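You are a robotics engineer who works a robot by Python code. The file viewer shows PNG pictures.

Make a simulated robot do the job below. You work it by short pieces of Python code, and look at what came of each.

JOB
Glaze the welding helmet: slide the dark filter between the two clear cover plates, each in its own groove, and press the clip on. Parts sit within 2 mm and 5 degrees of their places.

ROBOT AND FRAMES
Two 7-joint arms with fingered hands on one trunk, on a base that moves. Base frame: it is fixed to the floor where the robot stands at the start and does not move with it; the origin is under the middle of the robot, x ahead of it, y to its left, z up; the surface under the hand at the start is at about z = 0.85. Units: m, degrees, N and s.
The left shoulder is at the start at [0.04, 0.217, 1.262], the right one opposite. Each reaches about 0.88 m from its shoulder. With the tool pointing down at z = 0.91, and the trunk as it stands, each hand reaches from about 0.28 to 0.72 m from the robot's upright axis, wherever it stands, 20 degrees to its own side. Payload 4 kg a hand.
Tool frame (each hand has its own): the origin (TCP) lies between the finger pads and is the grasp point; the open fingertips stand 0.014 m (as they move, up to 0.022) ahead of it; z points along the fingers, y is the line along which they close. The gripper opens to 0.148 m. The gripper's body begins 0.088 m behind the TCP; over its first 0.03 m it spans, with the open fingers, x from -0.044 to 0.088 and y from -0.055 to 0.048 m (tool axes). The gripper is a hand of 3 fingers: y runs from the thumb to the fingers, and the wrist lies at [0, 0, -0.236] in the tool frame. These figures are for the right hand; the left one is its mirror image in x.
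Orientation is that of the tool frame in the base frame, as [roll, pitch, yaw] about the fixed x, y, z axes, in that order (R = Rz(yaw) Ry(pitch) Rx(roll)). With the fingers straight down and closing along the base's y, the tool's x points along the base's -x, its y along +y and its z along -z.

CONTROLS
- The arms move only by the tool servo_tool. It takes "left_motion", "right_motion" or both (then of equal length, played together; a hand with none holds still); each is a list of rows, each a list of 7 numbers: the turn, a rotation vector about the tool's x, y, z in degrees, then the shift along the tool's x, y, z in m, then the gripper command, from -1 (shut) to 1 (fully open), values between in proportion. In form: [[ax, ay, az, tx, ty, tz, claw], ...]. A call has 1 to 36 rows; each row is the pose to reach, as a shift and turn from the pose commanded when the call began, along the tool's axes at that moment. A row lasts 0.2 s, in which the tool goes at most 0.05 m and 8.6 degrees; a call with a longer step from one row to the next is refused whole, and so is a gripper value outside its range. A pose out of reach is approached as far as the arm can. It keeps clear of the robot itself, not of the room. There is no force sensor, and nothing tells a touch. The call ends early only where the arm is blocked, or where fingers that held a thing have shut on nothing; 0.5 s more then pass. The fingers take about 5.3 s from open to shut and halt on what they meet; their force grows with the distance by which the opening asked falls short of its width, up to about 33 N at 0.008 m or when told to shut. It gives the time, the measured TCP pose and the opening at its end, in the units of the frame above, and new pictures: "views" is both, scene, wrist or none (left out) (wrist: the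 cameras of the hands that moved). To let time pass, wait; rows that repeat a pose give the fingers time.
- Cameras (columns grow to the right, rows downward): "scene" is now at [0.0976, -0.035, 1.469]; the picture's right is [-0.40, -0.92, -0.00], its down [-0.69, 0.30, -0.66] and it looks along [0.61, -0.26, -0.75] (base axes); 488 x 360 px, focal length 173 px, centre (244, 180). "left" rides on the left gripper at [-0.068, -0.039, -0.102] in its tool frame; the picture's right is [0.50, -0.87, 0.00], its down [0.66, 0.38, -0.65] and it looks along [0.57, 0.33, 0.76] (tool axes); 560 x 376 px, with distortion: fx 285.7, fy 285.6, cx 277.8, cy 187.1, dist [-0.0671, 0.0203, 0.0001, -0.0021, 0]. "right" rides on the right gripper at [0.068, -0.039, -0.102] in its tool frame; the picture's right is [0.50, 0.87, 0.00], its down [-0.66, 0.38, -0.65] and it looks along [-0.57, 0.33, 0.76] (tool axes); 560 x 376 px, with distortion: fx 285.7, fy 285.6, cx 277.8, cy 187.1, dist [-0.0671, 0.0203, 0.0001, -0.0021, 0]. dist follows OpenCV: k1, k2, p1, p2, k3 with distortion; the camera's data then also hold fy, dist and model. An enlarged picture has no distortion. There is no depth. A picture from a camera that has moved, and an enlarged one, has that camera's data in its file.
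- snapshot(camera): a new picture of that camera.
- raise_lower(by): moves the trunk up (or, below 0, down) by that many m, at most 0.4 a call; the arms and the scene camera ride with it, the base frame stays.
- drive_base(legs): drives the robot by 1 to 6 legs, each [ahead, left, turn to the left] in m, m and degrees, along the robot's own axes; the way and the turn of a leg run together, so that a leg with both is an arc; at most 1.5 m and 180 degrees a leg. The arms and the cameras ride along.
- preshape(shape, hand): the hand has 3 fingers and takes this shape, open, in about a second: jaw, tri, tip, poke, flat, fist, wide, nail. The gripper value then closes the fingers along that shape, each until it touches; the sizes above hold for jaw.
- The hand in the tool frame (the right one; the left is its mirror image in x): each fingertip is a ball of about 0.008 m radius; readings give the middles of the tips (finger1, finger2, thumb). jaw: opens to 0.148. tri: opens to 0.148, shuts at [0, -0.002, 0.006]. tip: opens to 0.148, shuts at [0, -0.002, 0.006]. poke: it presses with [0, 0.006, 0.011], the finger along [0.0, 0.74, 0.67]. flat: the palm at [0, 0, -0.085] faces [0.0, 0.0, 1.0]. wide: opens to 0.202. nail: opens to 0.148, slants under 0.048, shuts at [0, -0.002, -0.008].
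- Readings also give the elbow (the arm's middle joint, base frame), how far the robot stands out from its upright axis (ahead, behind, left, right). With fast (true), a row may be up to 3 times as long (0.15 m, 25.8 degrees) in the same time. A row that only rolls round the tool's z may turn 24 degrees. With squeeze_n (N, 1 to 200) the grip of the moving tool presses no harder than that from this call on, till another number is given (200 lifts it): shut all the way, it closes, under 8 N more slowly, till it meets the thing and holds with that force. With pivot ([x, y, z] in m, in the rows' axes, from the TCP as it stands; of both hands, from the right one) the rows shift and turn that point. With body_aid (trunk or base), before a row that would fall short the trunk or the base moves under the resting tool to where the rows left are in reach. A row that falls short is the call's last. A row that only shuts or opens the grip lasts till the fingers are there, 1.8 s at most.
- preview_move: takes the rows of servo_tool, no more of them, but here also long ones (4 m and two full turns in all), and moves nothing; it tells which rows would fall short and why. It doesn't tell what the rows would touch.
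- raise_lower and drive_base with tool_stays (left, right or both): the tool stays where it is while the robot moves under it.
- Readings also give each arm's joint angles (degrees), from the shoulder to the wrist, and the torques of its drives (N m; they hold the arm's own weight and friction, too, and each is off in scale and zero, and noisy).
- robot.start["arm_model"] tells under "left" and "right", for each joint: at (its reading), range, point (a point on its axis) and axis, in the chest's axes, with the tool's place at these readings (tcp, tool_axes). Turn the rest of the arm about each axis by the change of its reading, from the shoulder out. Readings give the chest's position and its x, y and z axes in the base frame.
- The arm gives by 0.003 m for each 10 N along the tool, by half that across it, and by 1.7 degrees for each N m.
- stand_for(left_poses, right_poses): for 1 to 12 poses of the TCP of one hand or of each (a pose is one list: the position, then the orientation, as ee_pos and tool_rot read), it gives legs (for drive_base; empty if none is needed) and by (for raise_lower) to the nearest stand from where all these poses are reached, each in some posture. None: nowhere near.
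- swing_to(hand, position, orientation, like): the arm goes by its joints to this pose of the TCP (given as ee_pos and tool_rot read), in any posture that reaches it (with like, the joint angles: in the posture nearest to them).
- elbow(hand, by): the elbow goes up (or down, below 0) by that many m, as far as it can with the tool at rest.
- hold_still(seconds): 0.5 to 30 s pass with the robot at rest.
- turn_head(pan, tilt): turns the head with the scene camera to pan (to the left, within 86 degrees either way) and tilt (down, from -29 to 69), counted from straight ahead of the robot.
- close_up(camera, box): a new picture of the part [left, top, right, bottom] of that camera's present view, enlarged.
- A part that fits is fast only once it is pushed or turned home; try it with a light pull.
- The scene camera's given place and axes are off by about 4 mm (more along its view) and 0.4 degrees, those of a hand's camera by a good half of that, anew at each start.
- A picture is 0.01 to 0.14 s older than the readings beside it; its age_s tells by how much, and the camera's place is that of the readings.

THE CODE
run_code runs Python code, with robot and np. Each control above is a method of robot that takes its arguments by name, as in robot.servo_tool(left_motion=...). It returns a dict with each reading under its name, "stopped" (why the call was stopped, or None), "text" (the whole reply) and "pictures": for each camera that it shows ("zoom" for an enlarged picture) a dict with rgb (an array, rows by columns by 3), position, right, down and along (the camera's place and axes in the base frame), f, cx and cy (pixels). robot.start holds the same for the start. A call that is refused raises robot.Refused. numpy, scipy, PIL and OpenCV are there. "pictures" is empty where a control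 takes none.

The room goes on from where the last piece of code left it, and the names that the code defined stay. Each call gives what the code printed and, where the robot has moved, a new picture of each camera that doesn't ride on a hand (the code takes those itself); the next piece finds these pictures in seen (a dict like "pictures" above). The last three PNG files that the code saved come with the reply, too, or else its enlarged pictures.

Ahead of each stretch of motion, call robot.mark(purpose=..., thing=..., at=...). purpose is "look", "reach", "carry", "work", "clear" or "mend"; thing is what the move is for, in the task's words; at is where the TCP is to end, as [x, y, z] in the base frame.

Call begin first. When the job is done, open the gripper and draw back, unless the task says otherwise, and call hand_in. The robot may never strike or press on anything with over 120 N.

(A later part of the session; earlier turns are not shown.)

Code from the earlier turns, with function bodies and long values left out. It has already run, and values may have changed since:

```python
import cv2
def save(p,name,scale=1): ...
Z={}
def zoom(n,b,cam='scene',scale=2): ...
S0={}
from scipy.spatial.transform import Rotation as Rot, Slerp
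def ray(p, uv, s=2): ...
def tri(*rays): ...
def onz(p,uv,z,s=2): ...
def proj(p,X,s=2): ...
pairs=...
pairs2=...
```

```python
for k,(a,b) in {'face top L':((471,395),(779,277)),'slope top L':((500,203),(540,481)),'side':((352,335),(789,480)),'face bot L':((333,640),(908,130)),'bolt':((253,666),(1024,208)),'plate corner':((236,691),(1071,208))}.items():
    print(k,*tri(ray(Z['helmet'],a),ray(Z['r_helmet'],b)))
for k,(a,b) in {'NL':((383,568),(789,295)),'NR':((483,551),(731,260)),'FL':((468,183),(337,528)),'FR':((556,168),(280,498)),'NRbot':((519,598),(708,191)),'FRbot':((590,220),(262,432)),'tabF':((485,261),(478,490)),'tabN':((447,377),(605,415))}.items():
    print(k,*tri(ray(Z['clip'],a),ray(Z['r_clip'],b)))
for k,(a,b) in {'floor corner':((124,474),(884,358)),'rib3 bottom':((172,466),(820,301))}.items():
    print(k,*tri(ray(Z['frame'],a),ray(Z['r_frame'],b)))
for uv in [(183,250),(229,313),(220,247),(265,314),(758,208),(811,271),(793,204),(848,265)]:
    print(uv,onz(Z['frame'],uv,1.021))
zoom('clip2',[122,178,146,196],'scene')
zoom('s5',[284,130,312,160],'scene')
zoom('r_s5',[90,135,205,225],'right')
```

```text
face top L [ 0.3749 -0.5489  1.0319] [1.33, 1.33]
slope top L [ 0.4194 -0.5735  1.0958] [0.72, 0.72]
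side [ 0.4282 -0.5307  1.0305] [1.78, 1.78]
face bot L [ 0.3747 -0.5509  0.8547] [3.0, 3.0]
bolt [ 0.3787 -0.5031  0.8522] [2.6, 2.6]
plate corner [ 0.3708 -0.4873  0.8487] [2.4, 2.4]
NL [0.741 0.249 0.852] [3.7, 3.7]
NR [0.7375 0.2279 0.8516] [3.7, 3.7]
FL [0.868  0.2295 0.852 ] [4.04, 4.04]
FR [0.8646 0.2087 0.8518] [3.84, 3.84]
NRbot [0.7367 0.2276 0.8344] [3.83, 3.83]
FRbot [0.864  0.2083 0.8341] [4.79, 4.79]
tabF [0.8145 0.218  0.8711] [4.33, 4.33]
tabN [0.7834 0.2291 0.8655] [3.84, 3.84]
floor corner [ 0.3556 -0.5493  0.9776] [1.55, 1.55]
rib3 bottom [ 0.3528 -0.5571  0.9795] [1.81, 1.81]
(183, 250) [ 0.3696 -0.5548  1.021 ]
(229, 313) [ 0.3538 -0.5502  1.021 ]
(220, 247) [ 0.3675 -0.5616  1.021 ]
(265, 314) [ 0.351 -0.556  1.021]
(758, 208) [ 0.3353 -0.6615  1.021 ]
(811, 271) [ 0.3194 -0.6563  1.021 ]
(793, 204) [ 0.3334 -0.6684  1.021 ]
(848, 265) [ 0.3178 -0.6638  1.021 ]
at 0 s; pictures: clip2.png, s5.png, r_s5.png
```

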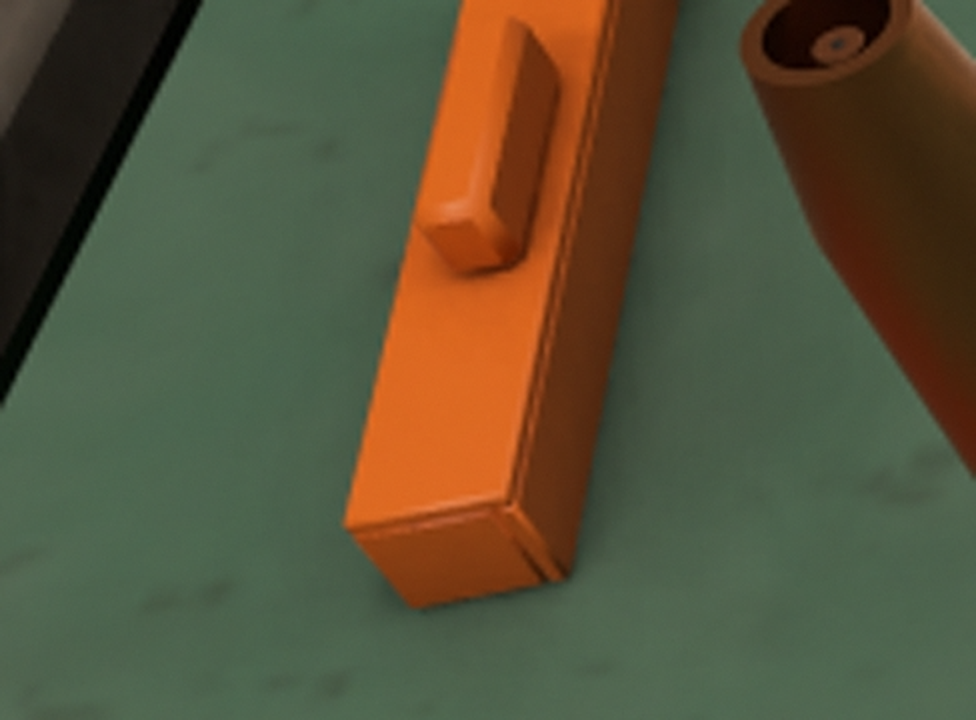

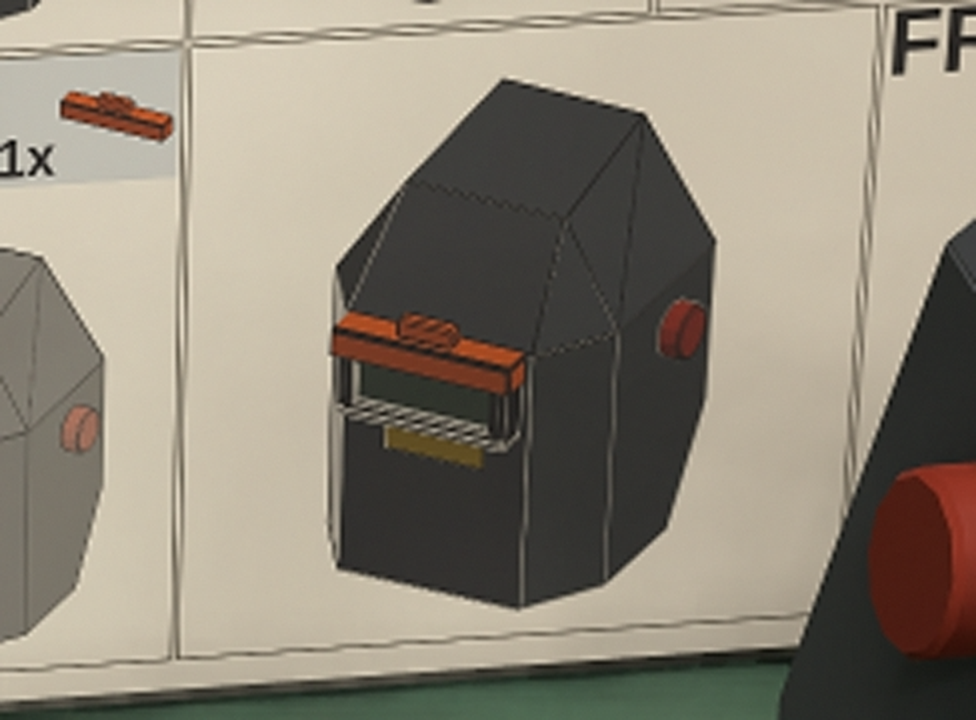

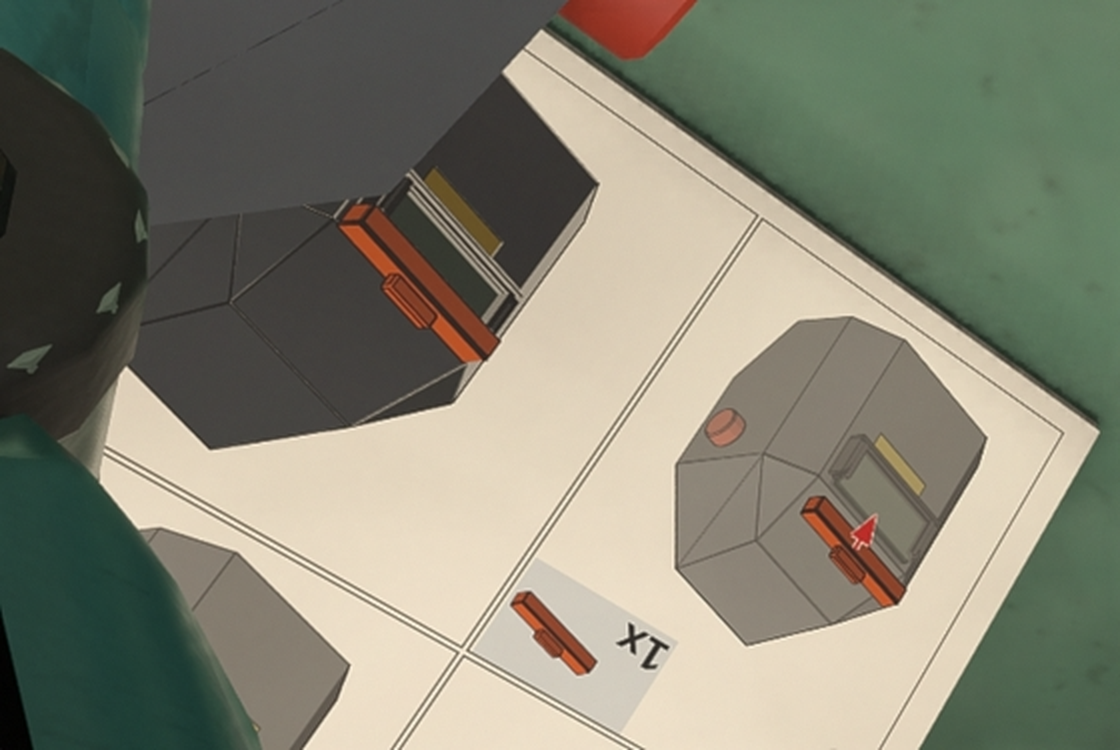

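```python
def Rm(rpy): return Rot.from_euler('xyz',rpy,degrees=True).as_matrix()
def rpy(R): return Rot.from_matrix(R).as_euler('xyz',degrees=True)
def Rdown(yaw_y):
    a=np.radians(yaw_y); y=np.array([np.cos(a),np.sin(a),0]); z=np.array([0,0,-1.]); return np.stack([np.cross(y,z),y,z],1)
CMD={'p':np.array(robot.start['right_ee_pos']),'R':Rm(robot.start['right_tool_rot']),'g':1.0}
def rows_from(poses,p0=None,R0=None):
    p0=CMD['p'] if p0 is None else p0; R0=CMD['R'] if R0 is None else R0
    return [list(map(float,[*Rot.from_matrix(R0.T@R).as_rotvec(degrees=True),*(R0.T@(p-p0)),g])) for p,R,g in poses]
for yaw in (-18.5,161.5):
  for path in ([[0.338,-0.311,0.97],[0.338,-0.311,0.895],[0.338,-0.311,1.09],[0.345,-0.61,1.09],[0.345,-0.61,1.03],[0.345,-0.61,1.09],[0.40,-0.42,1.09],[0.496,-0.363,0.895]],):
    ps=[(np.array(q),Rdown(yaw),0) for q in path]
    r=robot.preview_move(right_motion=rows_from(ps))
    print(yaw,r['text'], {k:v for k,v in r.items() if k not in('text','pictures')})
AM=robot.start['arm_model']['right']
def fk(q,am=AM):
    R=np.eye(3);t=np.zeros(3);pts=[]
    for i in range(7):
        a=np.array(am['axis'][i]);a=a/np.linalg.norm(a);c=np.array(am['point'][i])
        pts.append(R@c+t)
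        Ri=Rot.from_rotvec(a*np.radians(q[i]-am['at'][i])).as_matrix()
        t=R@(c-Ri@c)+t;R=R@Ri
    return R@np.array(am['tcp'])+t,R@np.array(am['tool_axes']).T,pts
from scipy.optimize import least_squares
def ik(p,R,q0,chest=np.array([0.0049,-0.0029,1.2609]),Rc=np.eye(3),am=AM):
    rg=np.array(am['range'])
    def f(q):
        pp,RR,_=fk(q,am)
        return np.r_[(Rc@pp+chest-p)*1000,Rot.from_matrix(Rc@RR@R.T).as_rotvec(degrees=True)*5,(q-q0)*0.01]
    s=least_squares(f,np.clip(q0,rg[:,0]+.1,rg[:,1]-.1),bounds=(rg[:,0],rg[:,1]))
    return s.x,np.linalg.norm(s.fun[:6])
for yaw in (-18.5,161.5):
    q=np.array(AM['at']);pp=CMD['p'];y0=90
    for tgt in path:
        for s in np.linspace(0.1,1,10):
            q,e=ik(pp+(np.array(tgt)-pp)*s,Rdown(y0+(yaw-y0)*s),q)
        pp=np.array(tgt);y0=yaw
        print(yaw,tgt,q.round(0),round(e,2),fk(q)[2][3]+[0,0,1.26])
```

```text
-18.5 right hand would fall short: row 1, 2, 3, 4, 7, 8 (row 1: joint 1, 7 at its end (1 is at the shoulder); short by 0.123 m and 41.0 degrees; another posture of the arm reaches the last pose; with body_aid the robot looks for a place from which the rows are in reach)
right fingertips at the last pose, as now bent (base frame): [[0.555, -0.308, 0.89], [0.51, -0.443, 0.89], [0.416, -0.337, 0.89]] {'stopped': None, 'right hand would fall short': 'row 1, 2, 3, 4, 7, 8 (row 1: joint 1, 7 at its end (1 is at the shoulder); short by 0.123 m and 41.0 degrees; another posture of the arm reaches the last pose; with body_aid the robot looks for a place from which the rows are in reach)', 'right fingertips at the last pose, as now bent (base frame)': [[0.555, -0.308, 0.89], [0.51, -0.443, 0.89], [0.416, -0.337, 0.89]]}
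161.5 every row is in reach
right fingertips at the last pose, as now bent (base frame): [[0.432, -0.417, 0.89], [0.478, -0.282, 0.89], [0.572, -0.389, 0.89]] {'stopped': None, 'every row is in reach': '', 'right fingertips at the last pose, as now bent (base frame)': [[0.432, -0.417, 0.89], [0.478, -0.282, 0.89], [0.572, -0.389, 0.89]]}
-18.5 [0.338, -0.311, 0.97] [-45. 147.   3. 134.  91. -29. 101.] 0.03 [ 0.2743 -0.4108  1.4579]
-18.5 [0.338, -0.311, 0.895] [-61. 142.  10. 129.  73. -35. 117.] 0.0 [ 0.3043 -0.4347  1.3772]
-18.5 [0.338, -0.311, 1.09] [-23. 143.   6. 134. 131. -49.  77.] 0.0 [ 0.1767 -0.4292  1.5222]
-18.5 [0.345, -0.61, 1.09] [ -7. 117. -17.  90. 142. -81.  33.] 0.0 [ 0.0831 -0.5435  1.4142]
-18.5 [0.345, -0.61, 1.03] [-12. 111. -16.  91. 134. -75.  34.] 0.0 [ 0.0902 -0.5564  1.3793]
-18.5 [0.345, -0.61, 1.09] [ -7. 117. -17.  90. 142. -81.  33.] 0.0 [ 0.083  -0.5435  1.4141]
-18.5 [0.4, -0.42, 1.09] [-25. 134.   2. 112. 140. -62.  56.] 0.0 [ 0.1695 -0.4771  1.4784]
-18.5 [0.496, -0.363, 0.895] [-66. 147.  13.  93. 134. -36.  53.] 6.24 [ 0.3307 -0.4066  1.3624]
161.5 [0.338, -0.311, 0.97] [ -55.  123.   30.  134. -115.   66.   70.] 0.0 [ 0.2242 -0.5114  1.3625]
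161.5 [0.338, -0.311, 0.895] [ -66.  130.   23.  129. -124.   51.   84.] 0.0 [ 0.2711 -0.4842  1.3376]
161.5 [0.338, -0.311, 1.09] [-28. 128.  22. 134. -91.  70.  54.] 0.0 [ 0.1705 -0.4938  1.4556]
161.5 [0.345, -0.61, 1.09] [ -5. 114. -15.  90. -90.  85. -13.] 0.0 [ 0.0765 -0.5511  1.3985]
161.5 [0.345, -0.61, 1.03] [-10. 108. -14.  91. -94.  80.  -8.] 0.0 [ 0.0822 -0.5629  1.3626]
161.5 [0.345, -0.61, 1.09] [ -5. 114. -14.  90. -90.  86. -13.] 0.0 [ 0.0765 -0.5512  1.3984]
161.5 [0.4, -0.42, 1.09] [-27. 124.  13. 112. -87.  75.  25.] 0.0 [ 0.1573 -0.5115  1.437 ]
161.5 [0.496, -0.363, 0.895] [-66. 147.  13.  93. -64.  36.  34.] 6.3 [ 0.3307 -0.4066  1.3624]
at 0 s; pictures: scene
```

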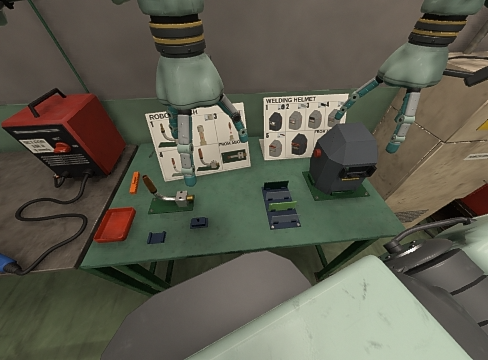

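```python
LOG=[]
def G(gap): return float(np.clip(2*gap/0.148-1,-1,1))
def plan(wps,vmax=0.04,wmax=7.0,nmin=2,blend=0.0):
    # wps: list of (p,R,g); polyline with rounded corners and eased speed
    pts=[(CMD['p'],CMD['R'],CMD['g'])]+[(np.array(p,float),R,g) for p,R,g in wps]
    L=[max(np.linalg.norm(b[0]-a[0])/vmax,np.degrees(Rot.from_matrix(a[1].T@b[1]).magnitude())/wmax,1e-3) for a,b in zip(pts,pts[1:])]
    T=np.r_[0,np.cumsum(L)];sl=Slerp(T,Rot.from_matrix([q[1] for q in pts]))
    P=np.array([q[0] for q in pts]);Gs=[q[2] for q in pts]
    n=max(nmin,int(np.ceil(T[-1]+1.0)))
    w=np.ones(n); 
    if n>=3: w[0]=w[-1]=0.5
    ts=np.minimum(np.cumsum(w)/w.sum()*T[-1],T[-1])
    out=[]
    for t in ts:
        b=min(blend,t,T[-1]-t); tt=t+np.linspace(-b,b,9)
        out.append((np.array([np.interp(tt,T,P[:,k]).mean() for k in range(3)]),sl(t).as_matrix(),float(np.interp(t,T,Gs))))
    return out
def report(r):
    for k in ['stopped','t','right_ee_pos','right_tool_rot','right_finger_gap','right_fingertips','right_joint angles','right_joint torques','right_elbow','chest position']:
        print(k,r.get(k))
    print('cmd',CMD['p'],rpy(CMD['R']))
def run(poses,**kw):
    global LAST
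    r=robot.servo_tool(right_motion=rows_from(poses),views='both',**kw)
    CMD.update(p=poses[-1][0].copy(),R=poses[-1][1].copy(),g=poses[-1][2])
    LAST=r;LOG.append((dict(CMD),r));report(r)
    if r['stopped']: print(r['text'])
    c=r['pictures']['right'];Rt=Rm(r['right_tool_rot'])
    print('cam in tool',Rt.T@(c['position']-r['right_ee_pos']))
    return r
c2=np.array([0.4436,-0.3457,0.898]);RA=Rdown(161.5)
pre=c2+0.003*RA[:,1]+[0,0,0.075]
robot.mark(purpose='reach',thing='clear cover plate',at=list(map(float,c2+0.003*RA[:,1])))
ps=plan([(pre+[-0.005,-0.004,0.04],Rdown(158),G(0.045)),(pre,RA,G(0.04))],blend=1.0)
print(len(ps),robot.preview_move(right_motion=rows_from(ps))['text'])
r=run(ps)
save(r['pictures']['right'],'w.png',2)
```

```text
12 every row is in reach
right fingertips at the last pose, as now bent (base frame): [[0.377, -0.399, 0.968], [0.422, -0.264, 0.968], [0.516, -0.37, 0.968]]
stopped None
t 3.7
right_ee_pos [0.4374, -0.3446, 0.9742]
right_tool_rot [180.0, -0.3, -108.3]
right_finger_gap 0.0408
right_fingertips [[0.0242, 0.0137, 0.0063], [-0.024, 0.0145, 0.0064], [-0.0001, -0.0282, 0.0062]]
right_joint angles [-57.5, 129.1, 31.9, 111.9, -98.4, 63.4, 49.2]
right_joint torques [14.06, 5.42, 6.12, -2.51, -0.03, 0.14, 0.01]
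right_elbow [0.2584, -0.4892, 1.3734]
chest position [0.0057, -0.0024, 1.2617]
cmd [ 0.4408 -0.3447  0.973 ] [-180.     0.  -108.5]
cam in tool [ 0.0693 -0.0396 -0.1015]
at 4 s; pictures: scene, w.png
```

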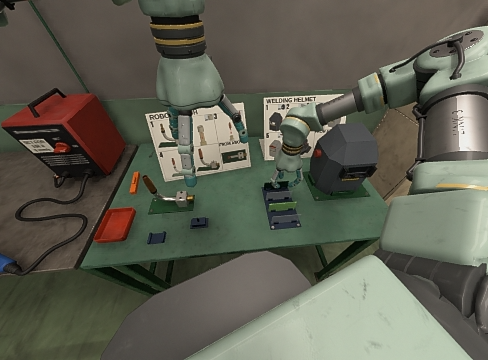

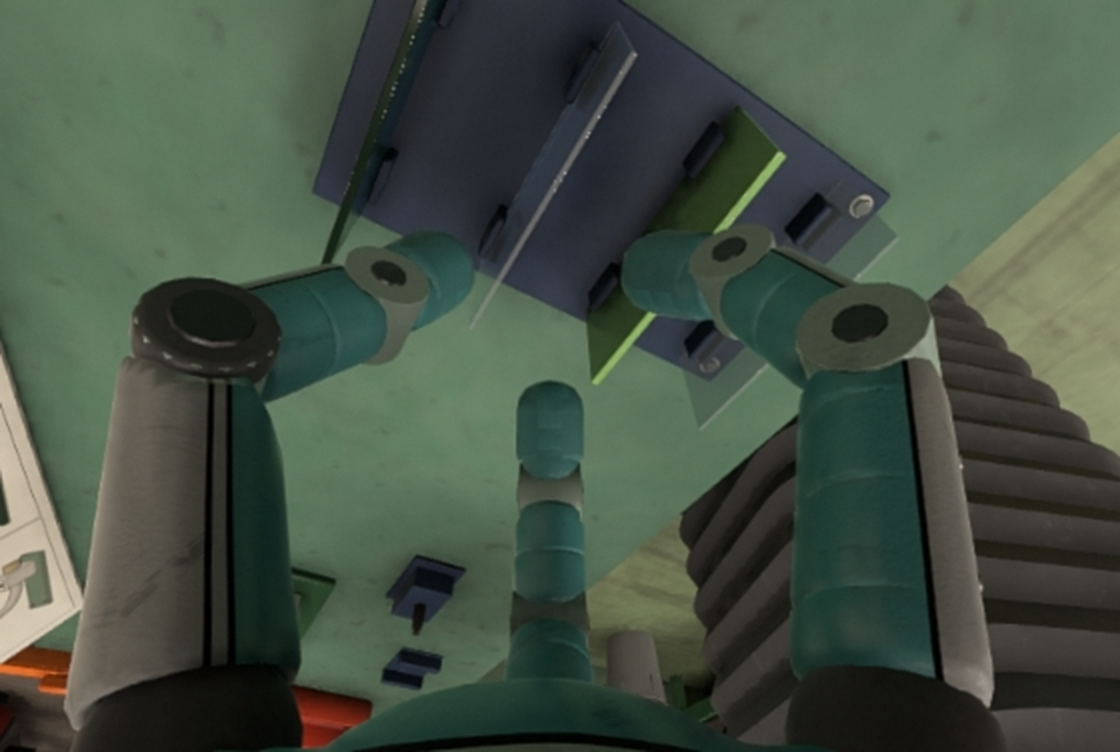

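```python
zoom('a1',[200,0,400,134],'right')
zoom('a2',[220,80,460,241],'right')
zoom('a3',[252,160,320,211],'scene')
print({k:(v if k!='rgb' else v.shape) for k,v in Z['a3'].items()})
print({k:(v if k!='rgb' else v.shape) for k,v in Z['a1'].items()})
print(LAST['text'])
```

```text
{'position': array([ 0.099 , -0.0344,  1.4697]), 'right': array([-0.3991, -0.9169,  0.    ]), 'down': array([-0.6878,  0.2993, -0.6613]), 'along': array([ 0.6064, -0.2639, -0.7501]), 'f': 1219.5, 'cx': -52.5, 'cy': 141.2, 'age_s': 0.109, 'rgb': (360, 488, 3)}
{'position': array([ 0.4534, -0.4223,  1.0761]), 'right': array([-0.9795, -0.2012,  0.0014]), 'down': array([-0.1518,  0.7433,  0.6514]), 'along': array([-0.1321,  0.6379, -0.7587]), 'f': 759.6, 'cx': 216.6, 'cy': 517.1, 'age_s': 0.128, 'rgb': (375, 560, 3)}
t: 3.7
left_ee_pos: [0.3766, -0.0733, 1.2615]
left_tool_rot: [-180.0, 0.0, -180.0]
left_finger_gap: 0.1477
left_shape: jaw
left_fingertips: [[-0.0711, 0.0408, 0.0061], [0.0707, 0.0415, 0.0065], [0.0002, -0.0825, 0.0051]]
left_joint angles: [120.9, 2.8, -83.8, 90.9, -99.0, 118.6, -38.5]
left_joint torques: [16.52, 2.65, 5.2, -3.39, -0.11, 0.05, 0.04]
left_elbow: [0.3527, 0.2055, 1.4552]
right_ee_pos: [0.4374, -0.3446, 0.9742]
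right_tool_rot: [180.0, -0.3, -108.3]
right_finger_gap: 0.0408
right_shape: jaw
right_fingertips: [[0.0242, 0.0137, 0.0063], [-0.024, 0.0145, 0.0064], [-0.0001, -0.0282, 0.0062]]
right_joint angles: [-57.5, 129.1, 31.9, 111.9, -98.4, 63.4, 49.2]
right_joint torques: [14.06, 5.42, 6.12, -2.51, -0.03, 0.14, 0.01]
right_elbow: [0.2584, -0.4892, 1.3734]
right joints allow a turn about the tool's z of: [120.0, -220.0]
trunk travel left (down, up): [-0.432, 0.074]
robot x, y, heading: [0.0004, -0.0046, -0.2]
stands out: [0.508, 0.276, 0.276, 0.574]
chest position: [0.0057, -0.0024, 1.2617]
chest axes: [[1.0, 0.0, -0.0042], [0.0, 1.0, 0.0018], [0.0042, -0.0018, 1.0]]
head pan, tilt: [-23.5, 48.3]
at 4 s; pictures: a1.png, a2.png, a3.png
```

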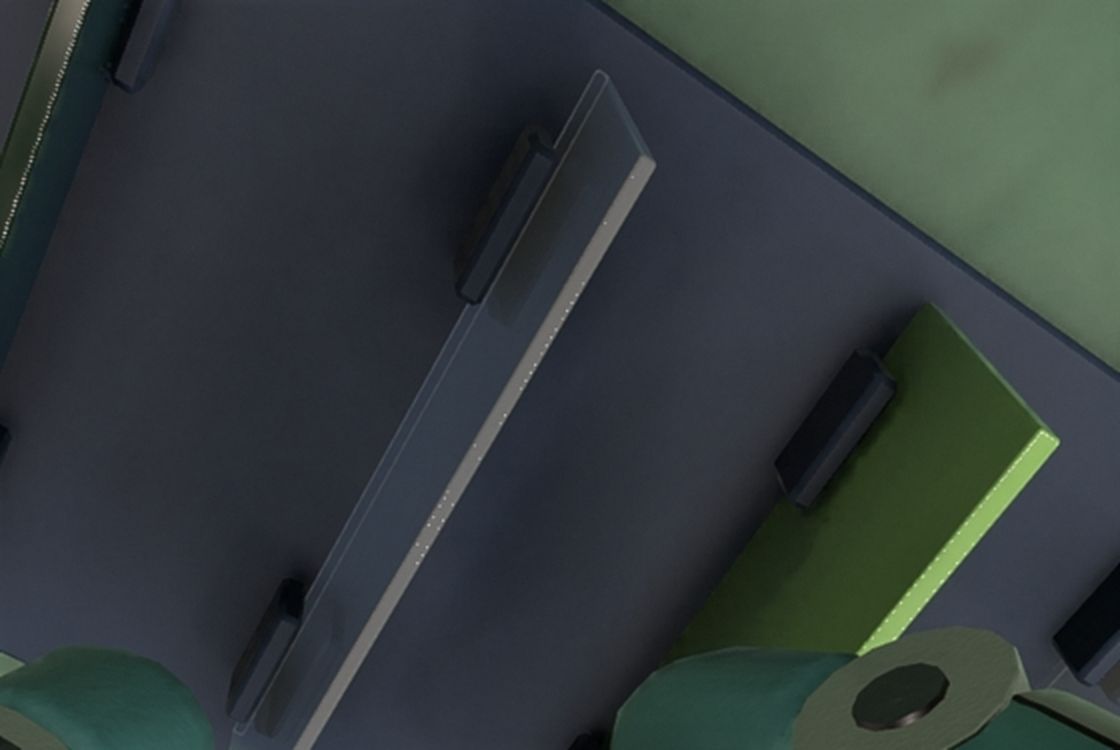

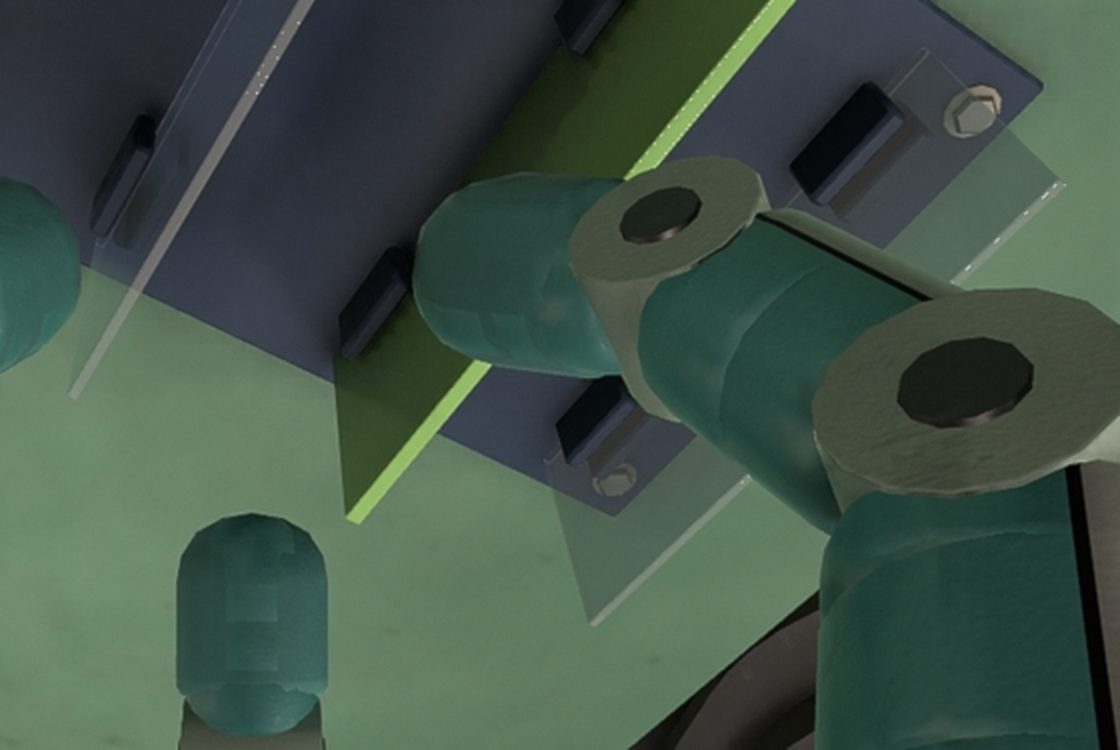

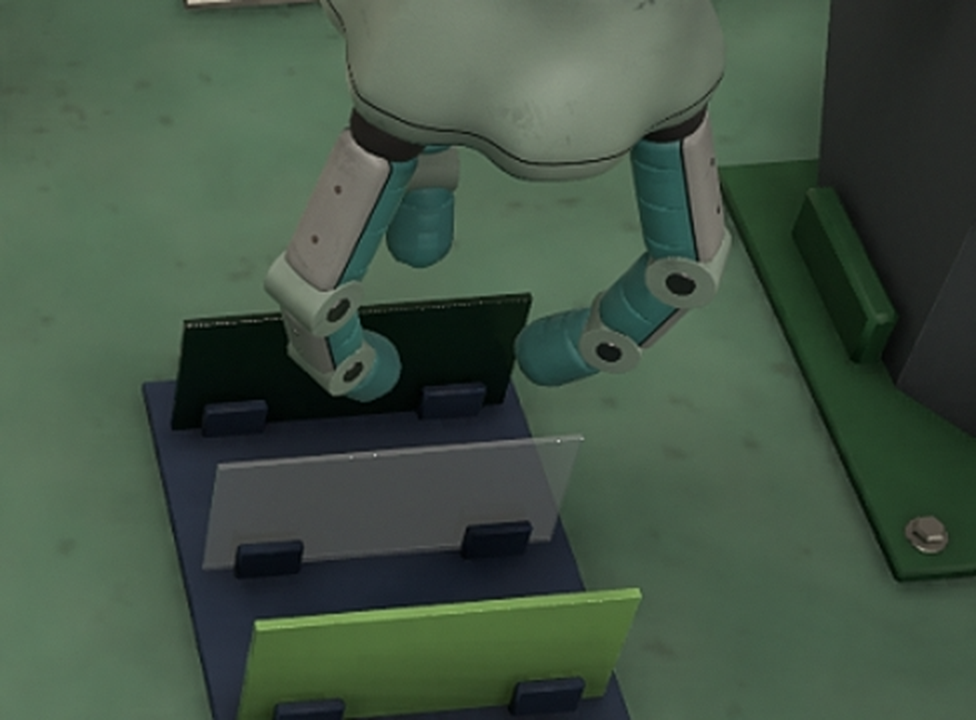

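```python
Z['w1']=LOG[0][1]['pictures']['right']
OBS=[] # (pic name, cam, view id, point name, uv)
def add(pic,cam,view,d):
    for k,uv in d.items(): OBS.append((pic,cam,view,k,np.array(uv,float)))
add('rack','s','s0',{k:v[0] for k,v in pairs.items() if k!='baseFR'})
add('rack','s','s0',{'baseFL':(241,156),'c2Rb':(587,290),'c2Lb':(292,313)})
add('r_rack','r','r0',{k:v[1] for k,v in pairs.items() if k!='baseFR'})
add('r_rack','r','r0',{'c2Rb':(386,363)})
add('frame','s','s0',{k:v[0] for k,v in pairs2.items()})
add('r_frame','r','r0',{k:v[1] for k,v in pairs2.items()})
hp={'slopeL':((500,203),(540,481)),'side':((352,335),(789,480)),'hbolt':((253,666),(1024,208))}
add('helmet','s','s0',{k:v[0] for k,v in hp.items()});add('r_helmet','r','r0',{k:v[1] for k,v in hp.items()})
cp={'clNL':((383,568),(789,295)),'clNR':((483,551),(731,260)),'clFL':((468,183),(337,528)),'clFR':((556,168),(280,498)),'clNRb':((519,598),(708,191))}
add('clip','s','s0',{k:v[0] for k,v in cp.items()});add('r_clip','r','r0',{k:v[1] for k,v in cp.items()})
add('a1','r','r1',{'c2R':(649,159),'c2Rb':(603,73),'gR':(1051,435)})
add('a2','r','r1',{'c2L':(73,398),'gL':(353,520),'c1L':(594,625),'c1R':(1063,183),'boltR':(973,113),'boltL':(615,481),'baseNR':(1043,86),'baseNL':(614,516)})
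add('w1','r','r1',{'baseFL':(313,191)})
add('a3','s','s1',{'c2L':(218,465),'c2R':(584,437),'gL':(256,624),'gR':(640,592),'dL':(185,322),'dR':(531,296),'hbolt':(927,533),'baseFL':(143,384),'c2Lb':(203,568),'c2Rb':(551,541)})
def corr(p,d):
    C=np.stack([p['right'],p['down'],p['along']],1)
    U,_,Vt=np.linalg.svd(C);C=U@Vt
    C2=C@Rot.from_rotvec(np.radians(d[3:6])).as_matrix()
    q=dict(p);q.update(position=p['position']+C@d[:3]/1000,right=C2[:,0],down=C2[:,1],along=C2[:,2]);return q
def BA(sv=(0.3,0.04),extra=None,verbose=True):
    names=sorted({o[3] for o in OBS});views=sorted({o[2] for o in OBS})
    X0=np.array([tri(*[ray(Z[o[0]],o[4]) for o in OBS if o[3]==n])[0] for n in names])*1000
    def unpack(x):
        cam={'s':x[:6],'r':x[6:12]};vw={v:x[12+6*i:18+6*i] for i,v in enumerate(views)}
        X={n:x[12+6*len(views)+3*i:][:3]/1000 for i,n in enumerate(names)};return cam,vw,X
    def f(x):
        cam,vw,X=unpack(x);res=[];cache={}
        for pic,c,v,n,uv in OBS:
            if pic not in cache: cache[pic]=corr(Z[pic],cam[c]+vw[v])
            res+=list((proj(cache[pic],X[n])[0]-uv)/1.2)
        res+=list(cam['s']/[4,4,6,.4,.4,.4])+list(cam['r']/[2.2,2.2,3,.25,.25,.25])
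        for v in views: res+=list(vw[v]/np.repeat(sv,3))
        if extra: res+=list(extra(cam,vw,X))
        return np.array(res)
    s=least_squares(f,np.r_[np.zeros(12+6*len(views)),X0.ravel()],loss='soft_l1',f_scale=2)
    cam,vw,X=unpack(s.x);sd=np.sqrt(np.diag(np.linalg.inv(s.jac.T@s.jac)))
    if verbose:
        print('rms',np.sqrt(np.mean(s.fun[:2*len(OBS)]**2))*1.2);print(cam,sd[:12]);print(vw)
        for i,n in enumerate(names): print(n,X[n],sd[12+6*len(views)+3*i:][:3].round(1))
    return cam,vw,X
def ex(cam,vw,X):
    zs=np.array([X[k][2] for k in ['c1L','c1R','c2L','c2R','gL','gR','dL','dR']])
    out=list((zs-zs.mean())/0.0003)
    out.append((X['clNRb'][2]-(X['baseNL'][2]-0.003))/0.001)
    return out
CAM,VW,X=BA(extra=ex)
Rt=Rm(LAST['right_tool_rot']);pt=np.array(LAST['right_ee_pos'])
tips=np.array(LAST['right_fingertips'])@Rt.T+pt
for n,c,v in [('a2','r','r1'),('a3','s','s1')]:
    print(n,proj(Z[n],tips),proj(corr(Z[n],CAM[c]+VW[v]),tips))
```

```text
rms 0.5660730185489012
{'s': array([ 4.8031,  0.3506,  6.3286,  0.4415, -0.2294,  0.4399]), 'r': array([ 0.1946, -0.3245, -2.2096, -0.0281,  0.1751,  0.1072])} [1.8891 2.1675 2.3176 0.1434 0.1767 0.1763 0.9286 1.6614 2.0553 0.0966 0.1611 0.1799]
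{'r0': array([ 0.0342,  0.0096, -0.0318, -0.0084,  0.0007, -0.0008]), 'r1': array([-0.0306, -0.0156,  0.011 ,  0.0077,  0.0035,  0.0035]), 's0': array([ 0.0155,  0.0004, -0.0099,  0.0017,  0.0009,  0.0139]), 's1': array([ 0.0077,  0.0015,  0.0239,  0.0022, -0.0031, -0.0099])}
baseFL [ 0.5316 -0.3121  0.852 ] [0.9 1.1 2.7]
baseNL [ 0.3328 -0.2469  0.853 ] [0.7 0.8 2.6]
baseNR [ 0.2957 -0.3598  0.8532] [0.6 0.7 2.6]
boltL [ 0.3379 -0.2586  0.8555] [0.7 0.8 2.6]
boltR [ 0.3067 -0.3533  0.8554] [0.6 0.7 2.6]
c1L [ 0.3542 -0.2603  0.9049] [0.6 0.8 2.5]
c1R [ 0.3205 -0.362   0.9048] [0.6 0.7 2.5]
c2L [ 0.4585 -0.2944  0.9047] [0.7 0.9 2.5]
c2Lb [ 0.4932 -0.3188  0.7949] [149.8 105.9 255.1]
c2R [ 0.4249 -0.3964  0.9047] [0.7 0.9 2.5]
c2Rb [ 0.4248 -0.3963  0.8533] [0.7 0.8 2.7]
clFL [0.8563 0.2176 0.8674] [2.9 2.8 2.9]
clFR [0.8532 0.1974 0.8669] [2.9 2.7 2.9]
clNL [0.7316 0.2367 0.8672] [2.7 2.4 2.8]
clNR [0.7283 0.2161 0.8666] [2.6 2.4 2.8]
clNRb [0.7276 0.2159 0.8498] [2.6 2.4 2.8]
dL [ 0.511  -0.3117  0.9047] [0.9 1.1 2.6]
dR [ 0.4772 -0.4132  0.9047] [0.9 1.  2.5]
gL [ 0.4064 -0.2774  0.9049] [0.7 0.8 2.5]
gR [ 0.3727 -0.3793  0.9048] [0.6 0.8 2.5]
hbolt [ 0.3788 -0.5012  0.8565] [1.  0.9 2.7]
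helmcorner [ 0.3751 -0.5484  1.0307] [1.  0.8 2.6]
rib0 [ 0.3693 -0.5612  1.021 ] [1.1 0.9 2.6]
rib1 [ 0.3645 -0.5598  1.0207] [1.1 0.9 2.6]
rib2 [ 0.3585 -0.5578  1.0206] [1.1 0.8 2.6]
rib3 [ 0.3535 -0.5562  1.0204] [1.1 0.8 2.6]
side [ 0.428  -0.53    1.0317] [1.1 1.  2.7]
slopeL [ 0.4196 -0.5737  1.0951] [1.3 1.  2.6]
wall back [ 0.3718 -0.5551  1.0205] [1.1 0.9 2.6]
wall front [ 0.3557 -0.5497  1.021 ] [1.  0.8 2.5]
a2 [[511.3955 283.325 ]
 [269.0826 591.744 ]
 [ 10.665  285.071 ]] [[500.9317 289.7286]
 [263.8281 592.8308]
 [  8.8256 292.1518]]
a3 [[544.8934 337.2314]
 [368.9391 352.8854]
 [419.7832 229.1808]] [[544.4132 350.5869]
 [366.456  367.7345]
 [417.3214 242.3914]]
at 4 s; pictures: none, as the robot has not moved
```

```python
def C(n,c,v=None): return corr(Z[n],CAM[c]+(VW[v] if v in VW else 0))
def fingerpt(pic,uv,az,w):
    o,d=ray(pic,uv);o=Rt.T@(o-pt);d=Rt.T@d
    a=np.radians(az);er=np.array([np.cos(a),np.sin(a),0]);et=np.array([-np.sin(a),np.cos(a),0])
    w=w*np.sign(o@et);P=o+d*(w-o@et)/(d@et);return np.array([P@er,P[2]])*1000
for w in (0.009,0.010,0.011):
    print('w',w)
    print(' f1 scene',fingerpt(C('a3','s'),(608,352),30,w),fingerpt(C('a3','s'),(682,285),30,w))
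    print(' f2 scene',fingerpt(C('a3','s'),(353,373),150,w),fingerpt(C('a3','s'),(338,309),150,w))
    print(' f1 wrist',fingerpt(C('a2','r'),(661,214),30,w),fingerpt(C('a2','r'),(966,382),30,w))
    print(' th wrist',fingerpt(C('w1','r'),(389,272),-90,w),fingerpt(C('w1','r'),(211,315),-90,w))
for uv in [(183,250),(229,313),(220,247),(265,314),(758,208),(811,271),(793,204),(848,265)]:
    print(uv,onz(C('frame','s'),uv,1.0207))
print(onz(C('frame','s'),(164,207),1.0307),onz(C('frame','s'),(853,153),1.0307))
zoom('a4',[262,165,310,200],'scene')
zoom('a5',[165,70,250,190],'scene')
zoom('a6',[160,90,400,250],'right')
```

```text
w 0.009
 f1 scene [ 43.6198 -10.6358] [ 55.4994 -41.858 ]
 f2 scene [ 43.394  -10.4656] [ 53.7176 -42.2225]
 f1 wrist [43.7921 -7.3218] [ 55.3296 -39.065 ]
 th wrist [ 39.5536 -12.1808] [ 59.0198 -39.4809]
w 0.01
 f1 scene [ 43.6371 -11.7265] [ 55.4898 -42.8778]
 f2 scene [ 44.6255 -12.3134] [ 54.9095 -43.9483]
 f1 wrist [43.7502 -8.8828] [ 55.0994 -40.1081]
 th wrist [ 39.5651 -13.6493] [ 58.7164 -40.5079]
w 0.011
 f1 scene [ 43.6544 -12.8172] [ 55.4802 -43.8977]
 f2 scene [ 45.857  -14.1611] [ 56.1013 -45.6741]
 f1 wrist [ 43.7082 -10.4439] [ 54.8692 -41.1512]
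 th wrist [ 39.5765 -15.1177] [ 58.4131 -41.5349]
(183, 250) [ 0.3718 -0.5549  1.0207]
(229, 313) [ 0.3561 -0.5502  1.0207]
(220, 247) [ 0.3696 -0.5616  1.0207]
(265, 314) [ 0.3532 -0.5558  1.0207]
(758, 208) [ 0.337  -0.6594  1.0207]
(811, 271) [ 0.3212 -0.654   1.0207]
(793, 204) [ 0.3351 -0.6662  1.0207]
(848, 265) [ 0.3196 -0.6614  1.0207]
[ 0.3755 -0.5486  1.0307] [ 0.335  -0.6736  1.0307]
at 4 s; pictures: a4.png, a5.png, a6.png
```

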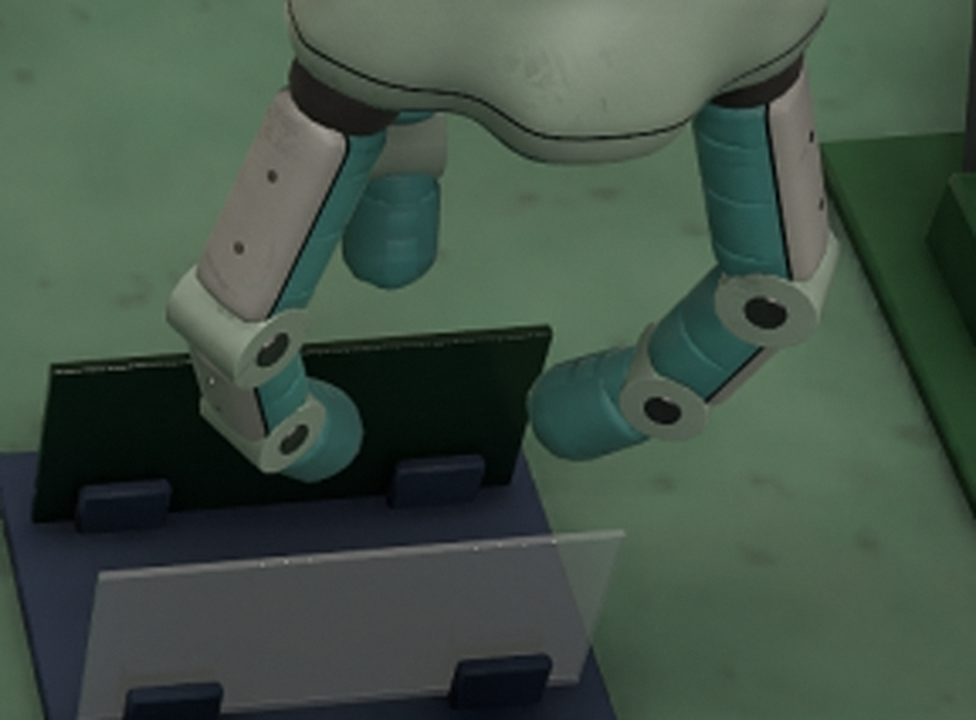

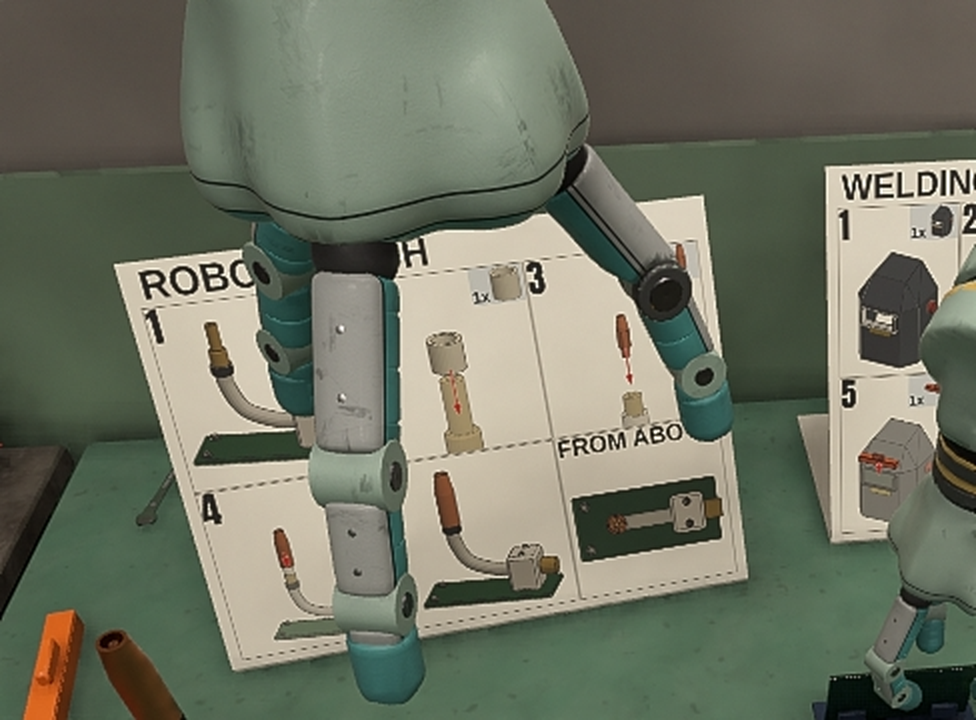

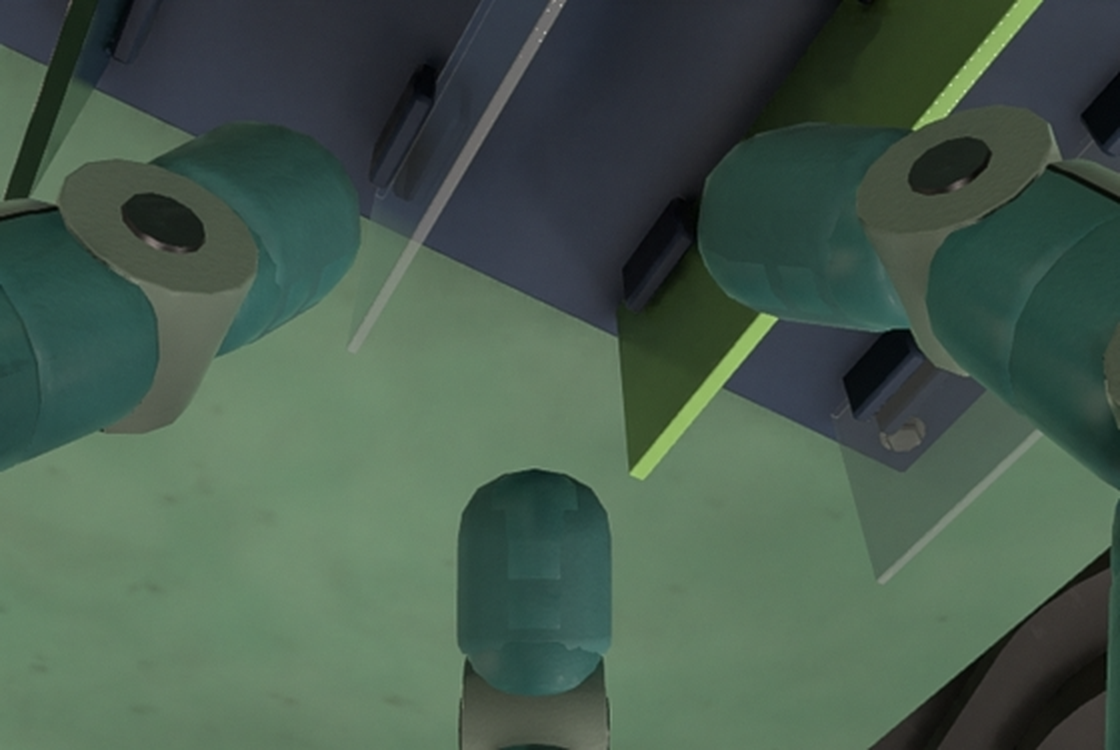

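```python
def meas(r=None):
    r=r or LAST; return np.array(r['right_ee_pos']),Rm(r['right_tool_rot'])
CMD['p']=meas()[0].copy()
CMD['R']=Rm([180,-0.2,-108.35])
nr=np.array([np.cos(np.radians(-18.25)),np.sin(np.radians(-18.25)),0])
RB=Rdown(101.75)
c2=(X['c2L']+X['c2R'])/2
gp=c2+0.003*nr+[0,0,0.001]
robot.mark(purpose='reach',thing='clear cover plate',at=list(map(float,gp)))
ps=plan([(gp+[0,0,0.028],Rdown(105),G(0.036)),(gp+[0,0,0.002],RB,G(0.034))],vmax=0.015,wmax=8,blend=0.7)
print(len(ps),robot.preview_move(right_motion=rows_from(ps))['text'])
r=run(ps)
Z['w2']=r['pictures']['right']
zoom('b1',[200,10,420,157],'right')
zoom('b2',[140,110,360,257],'right')
zoom('b3',[252,172,320,222],'scene')
```

```text
10 every row is in reach
right fingertips at the last pose, as now bent (base frame): [[0.42, -0.337, 0.901], [0.467, -0.327, 0.902], [0.452, -0.373, 0.901]]
stopped None
t 6.2
right_ee_pos [0.446, -0.3476, 0.9097]
right_tool_rot [180.0, -0.2, -168.6]
right_finger_gap 0.0349
right_fingertips [[0.021, 0.0122, 0.0065], [-0.0208, 0.0116, 0.0071], [0.0004, -0.0245, 0.0053]]
right_joint angles [-65.9, 133.6, 28.0, 106.7, -97.1, 51.2, 113.5]
right_joint torques [15.28, 4.75, 5.14, -2.27, 0.11, 0.03, 0.03]
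right_elbow [0.2913, -0.4711, 1.346]
chest position [0.0054, -0.0035, 1.2609]
cmd [ 0.4446 -0.3463  0.9077] [-180.      0.   -168.25]
cam in tool [ 0.0685 -0.0404 -0.0992]
at 6 s; pictures: scene, b1.png, b2.png, b3.png
```

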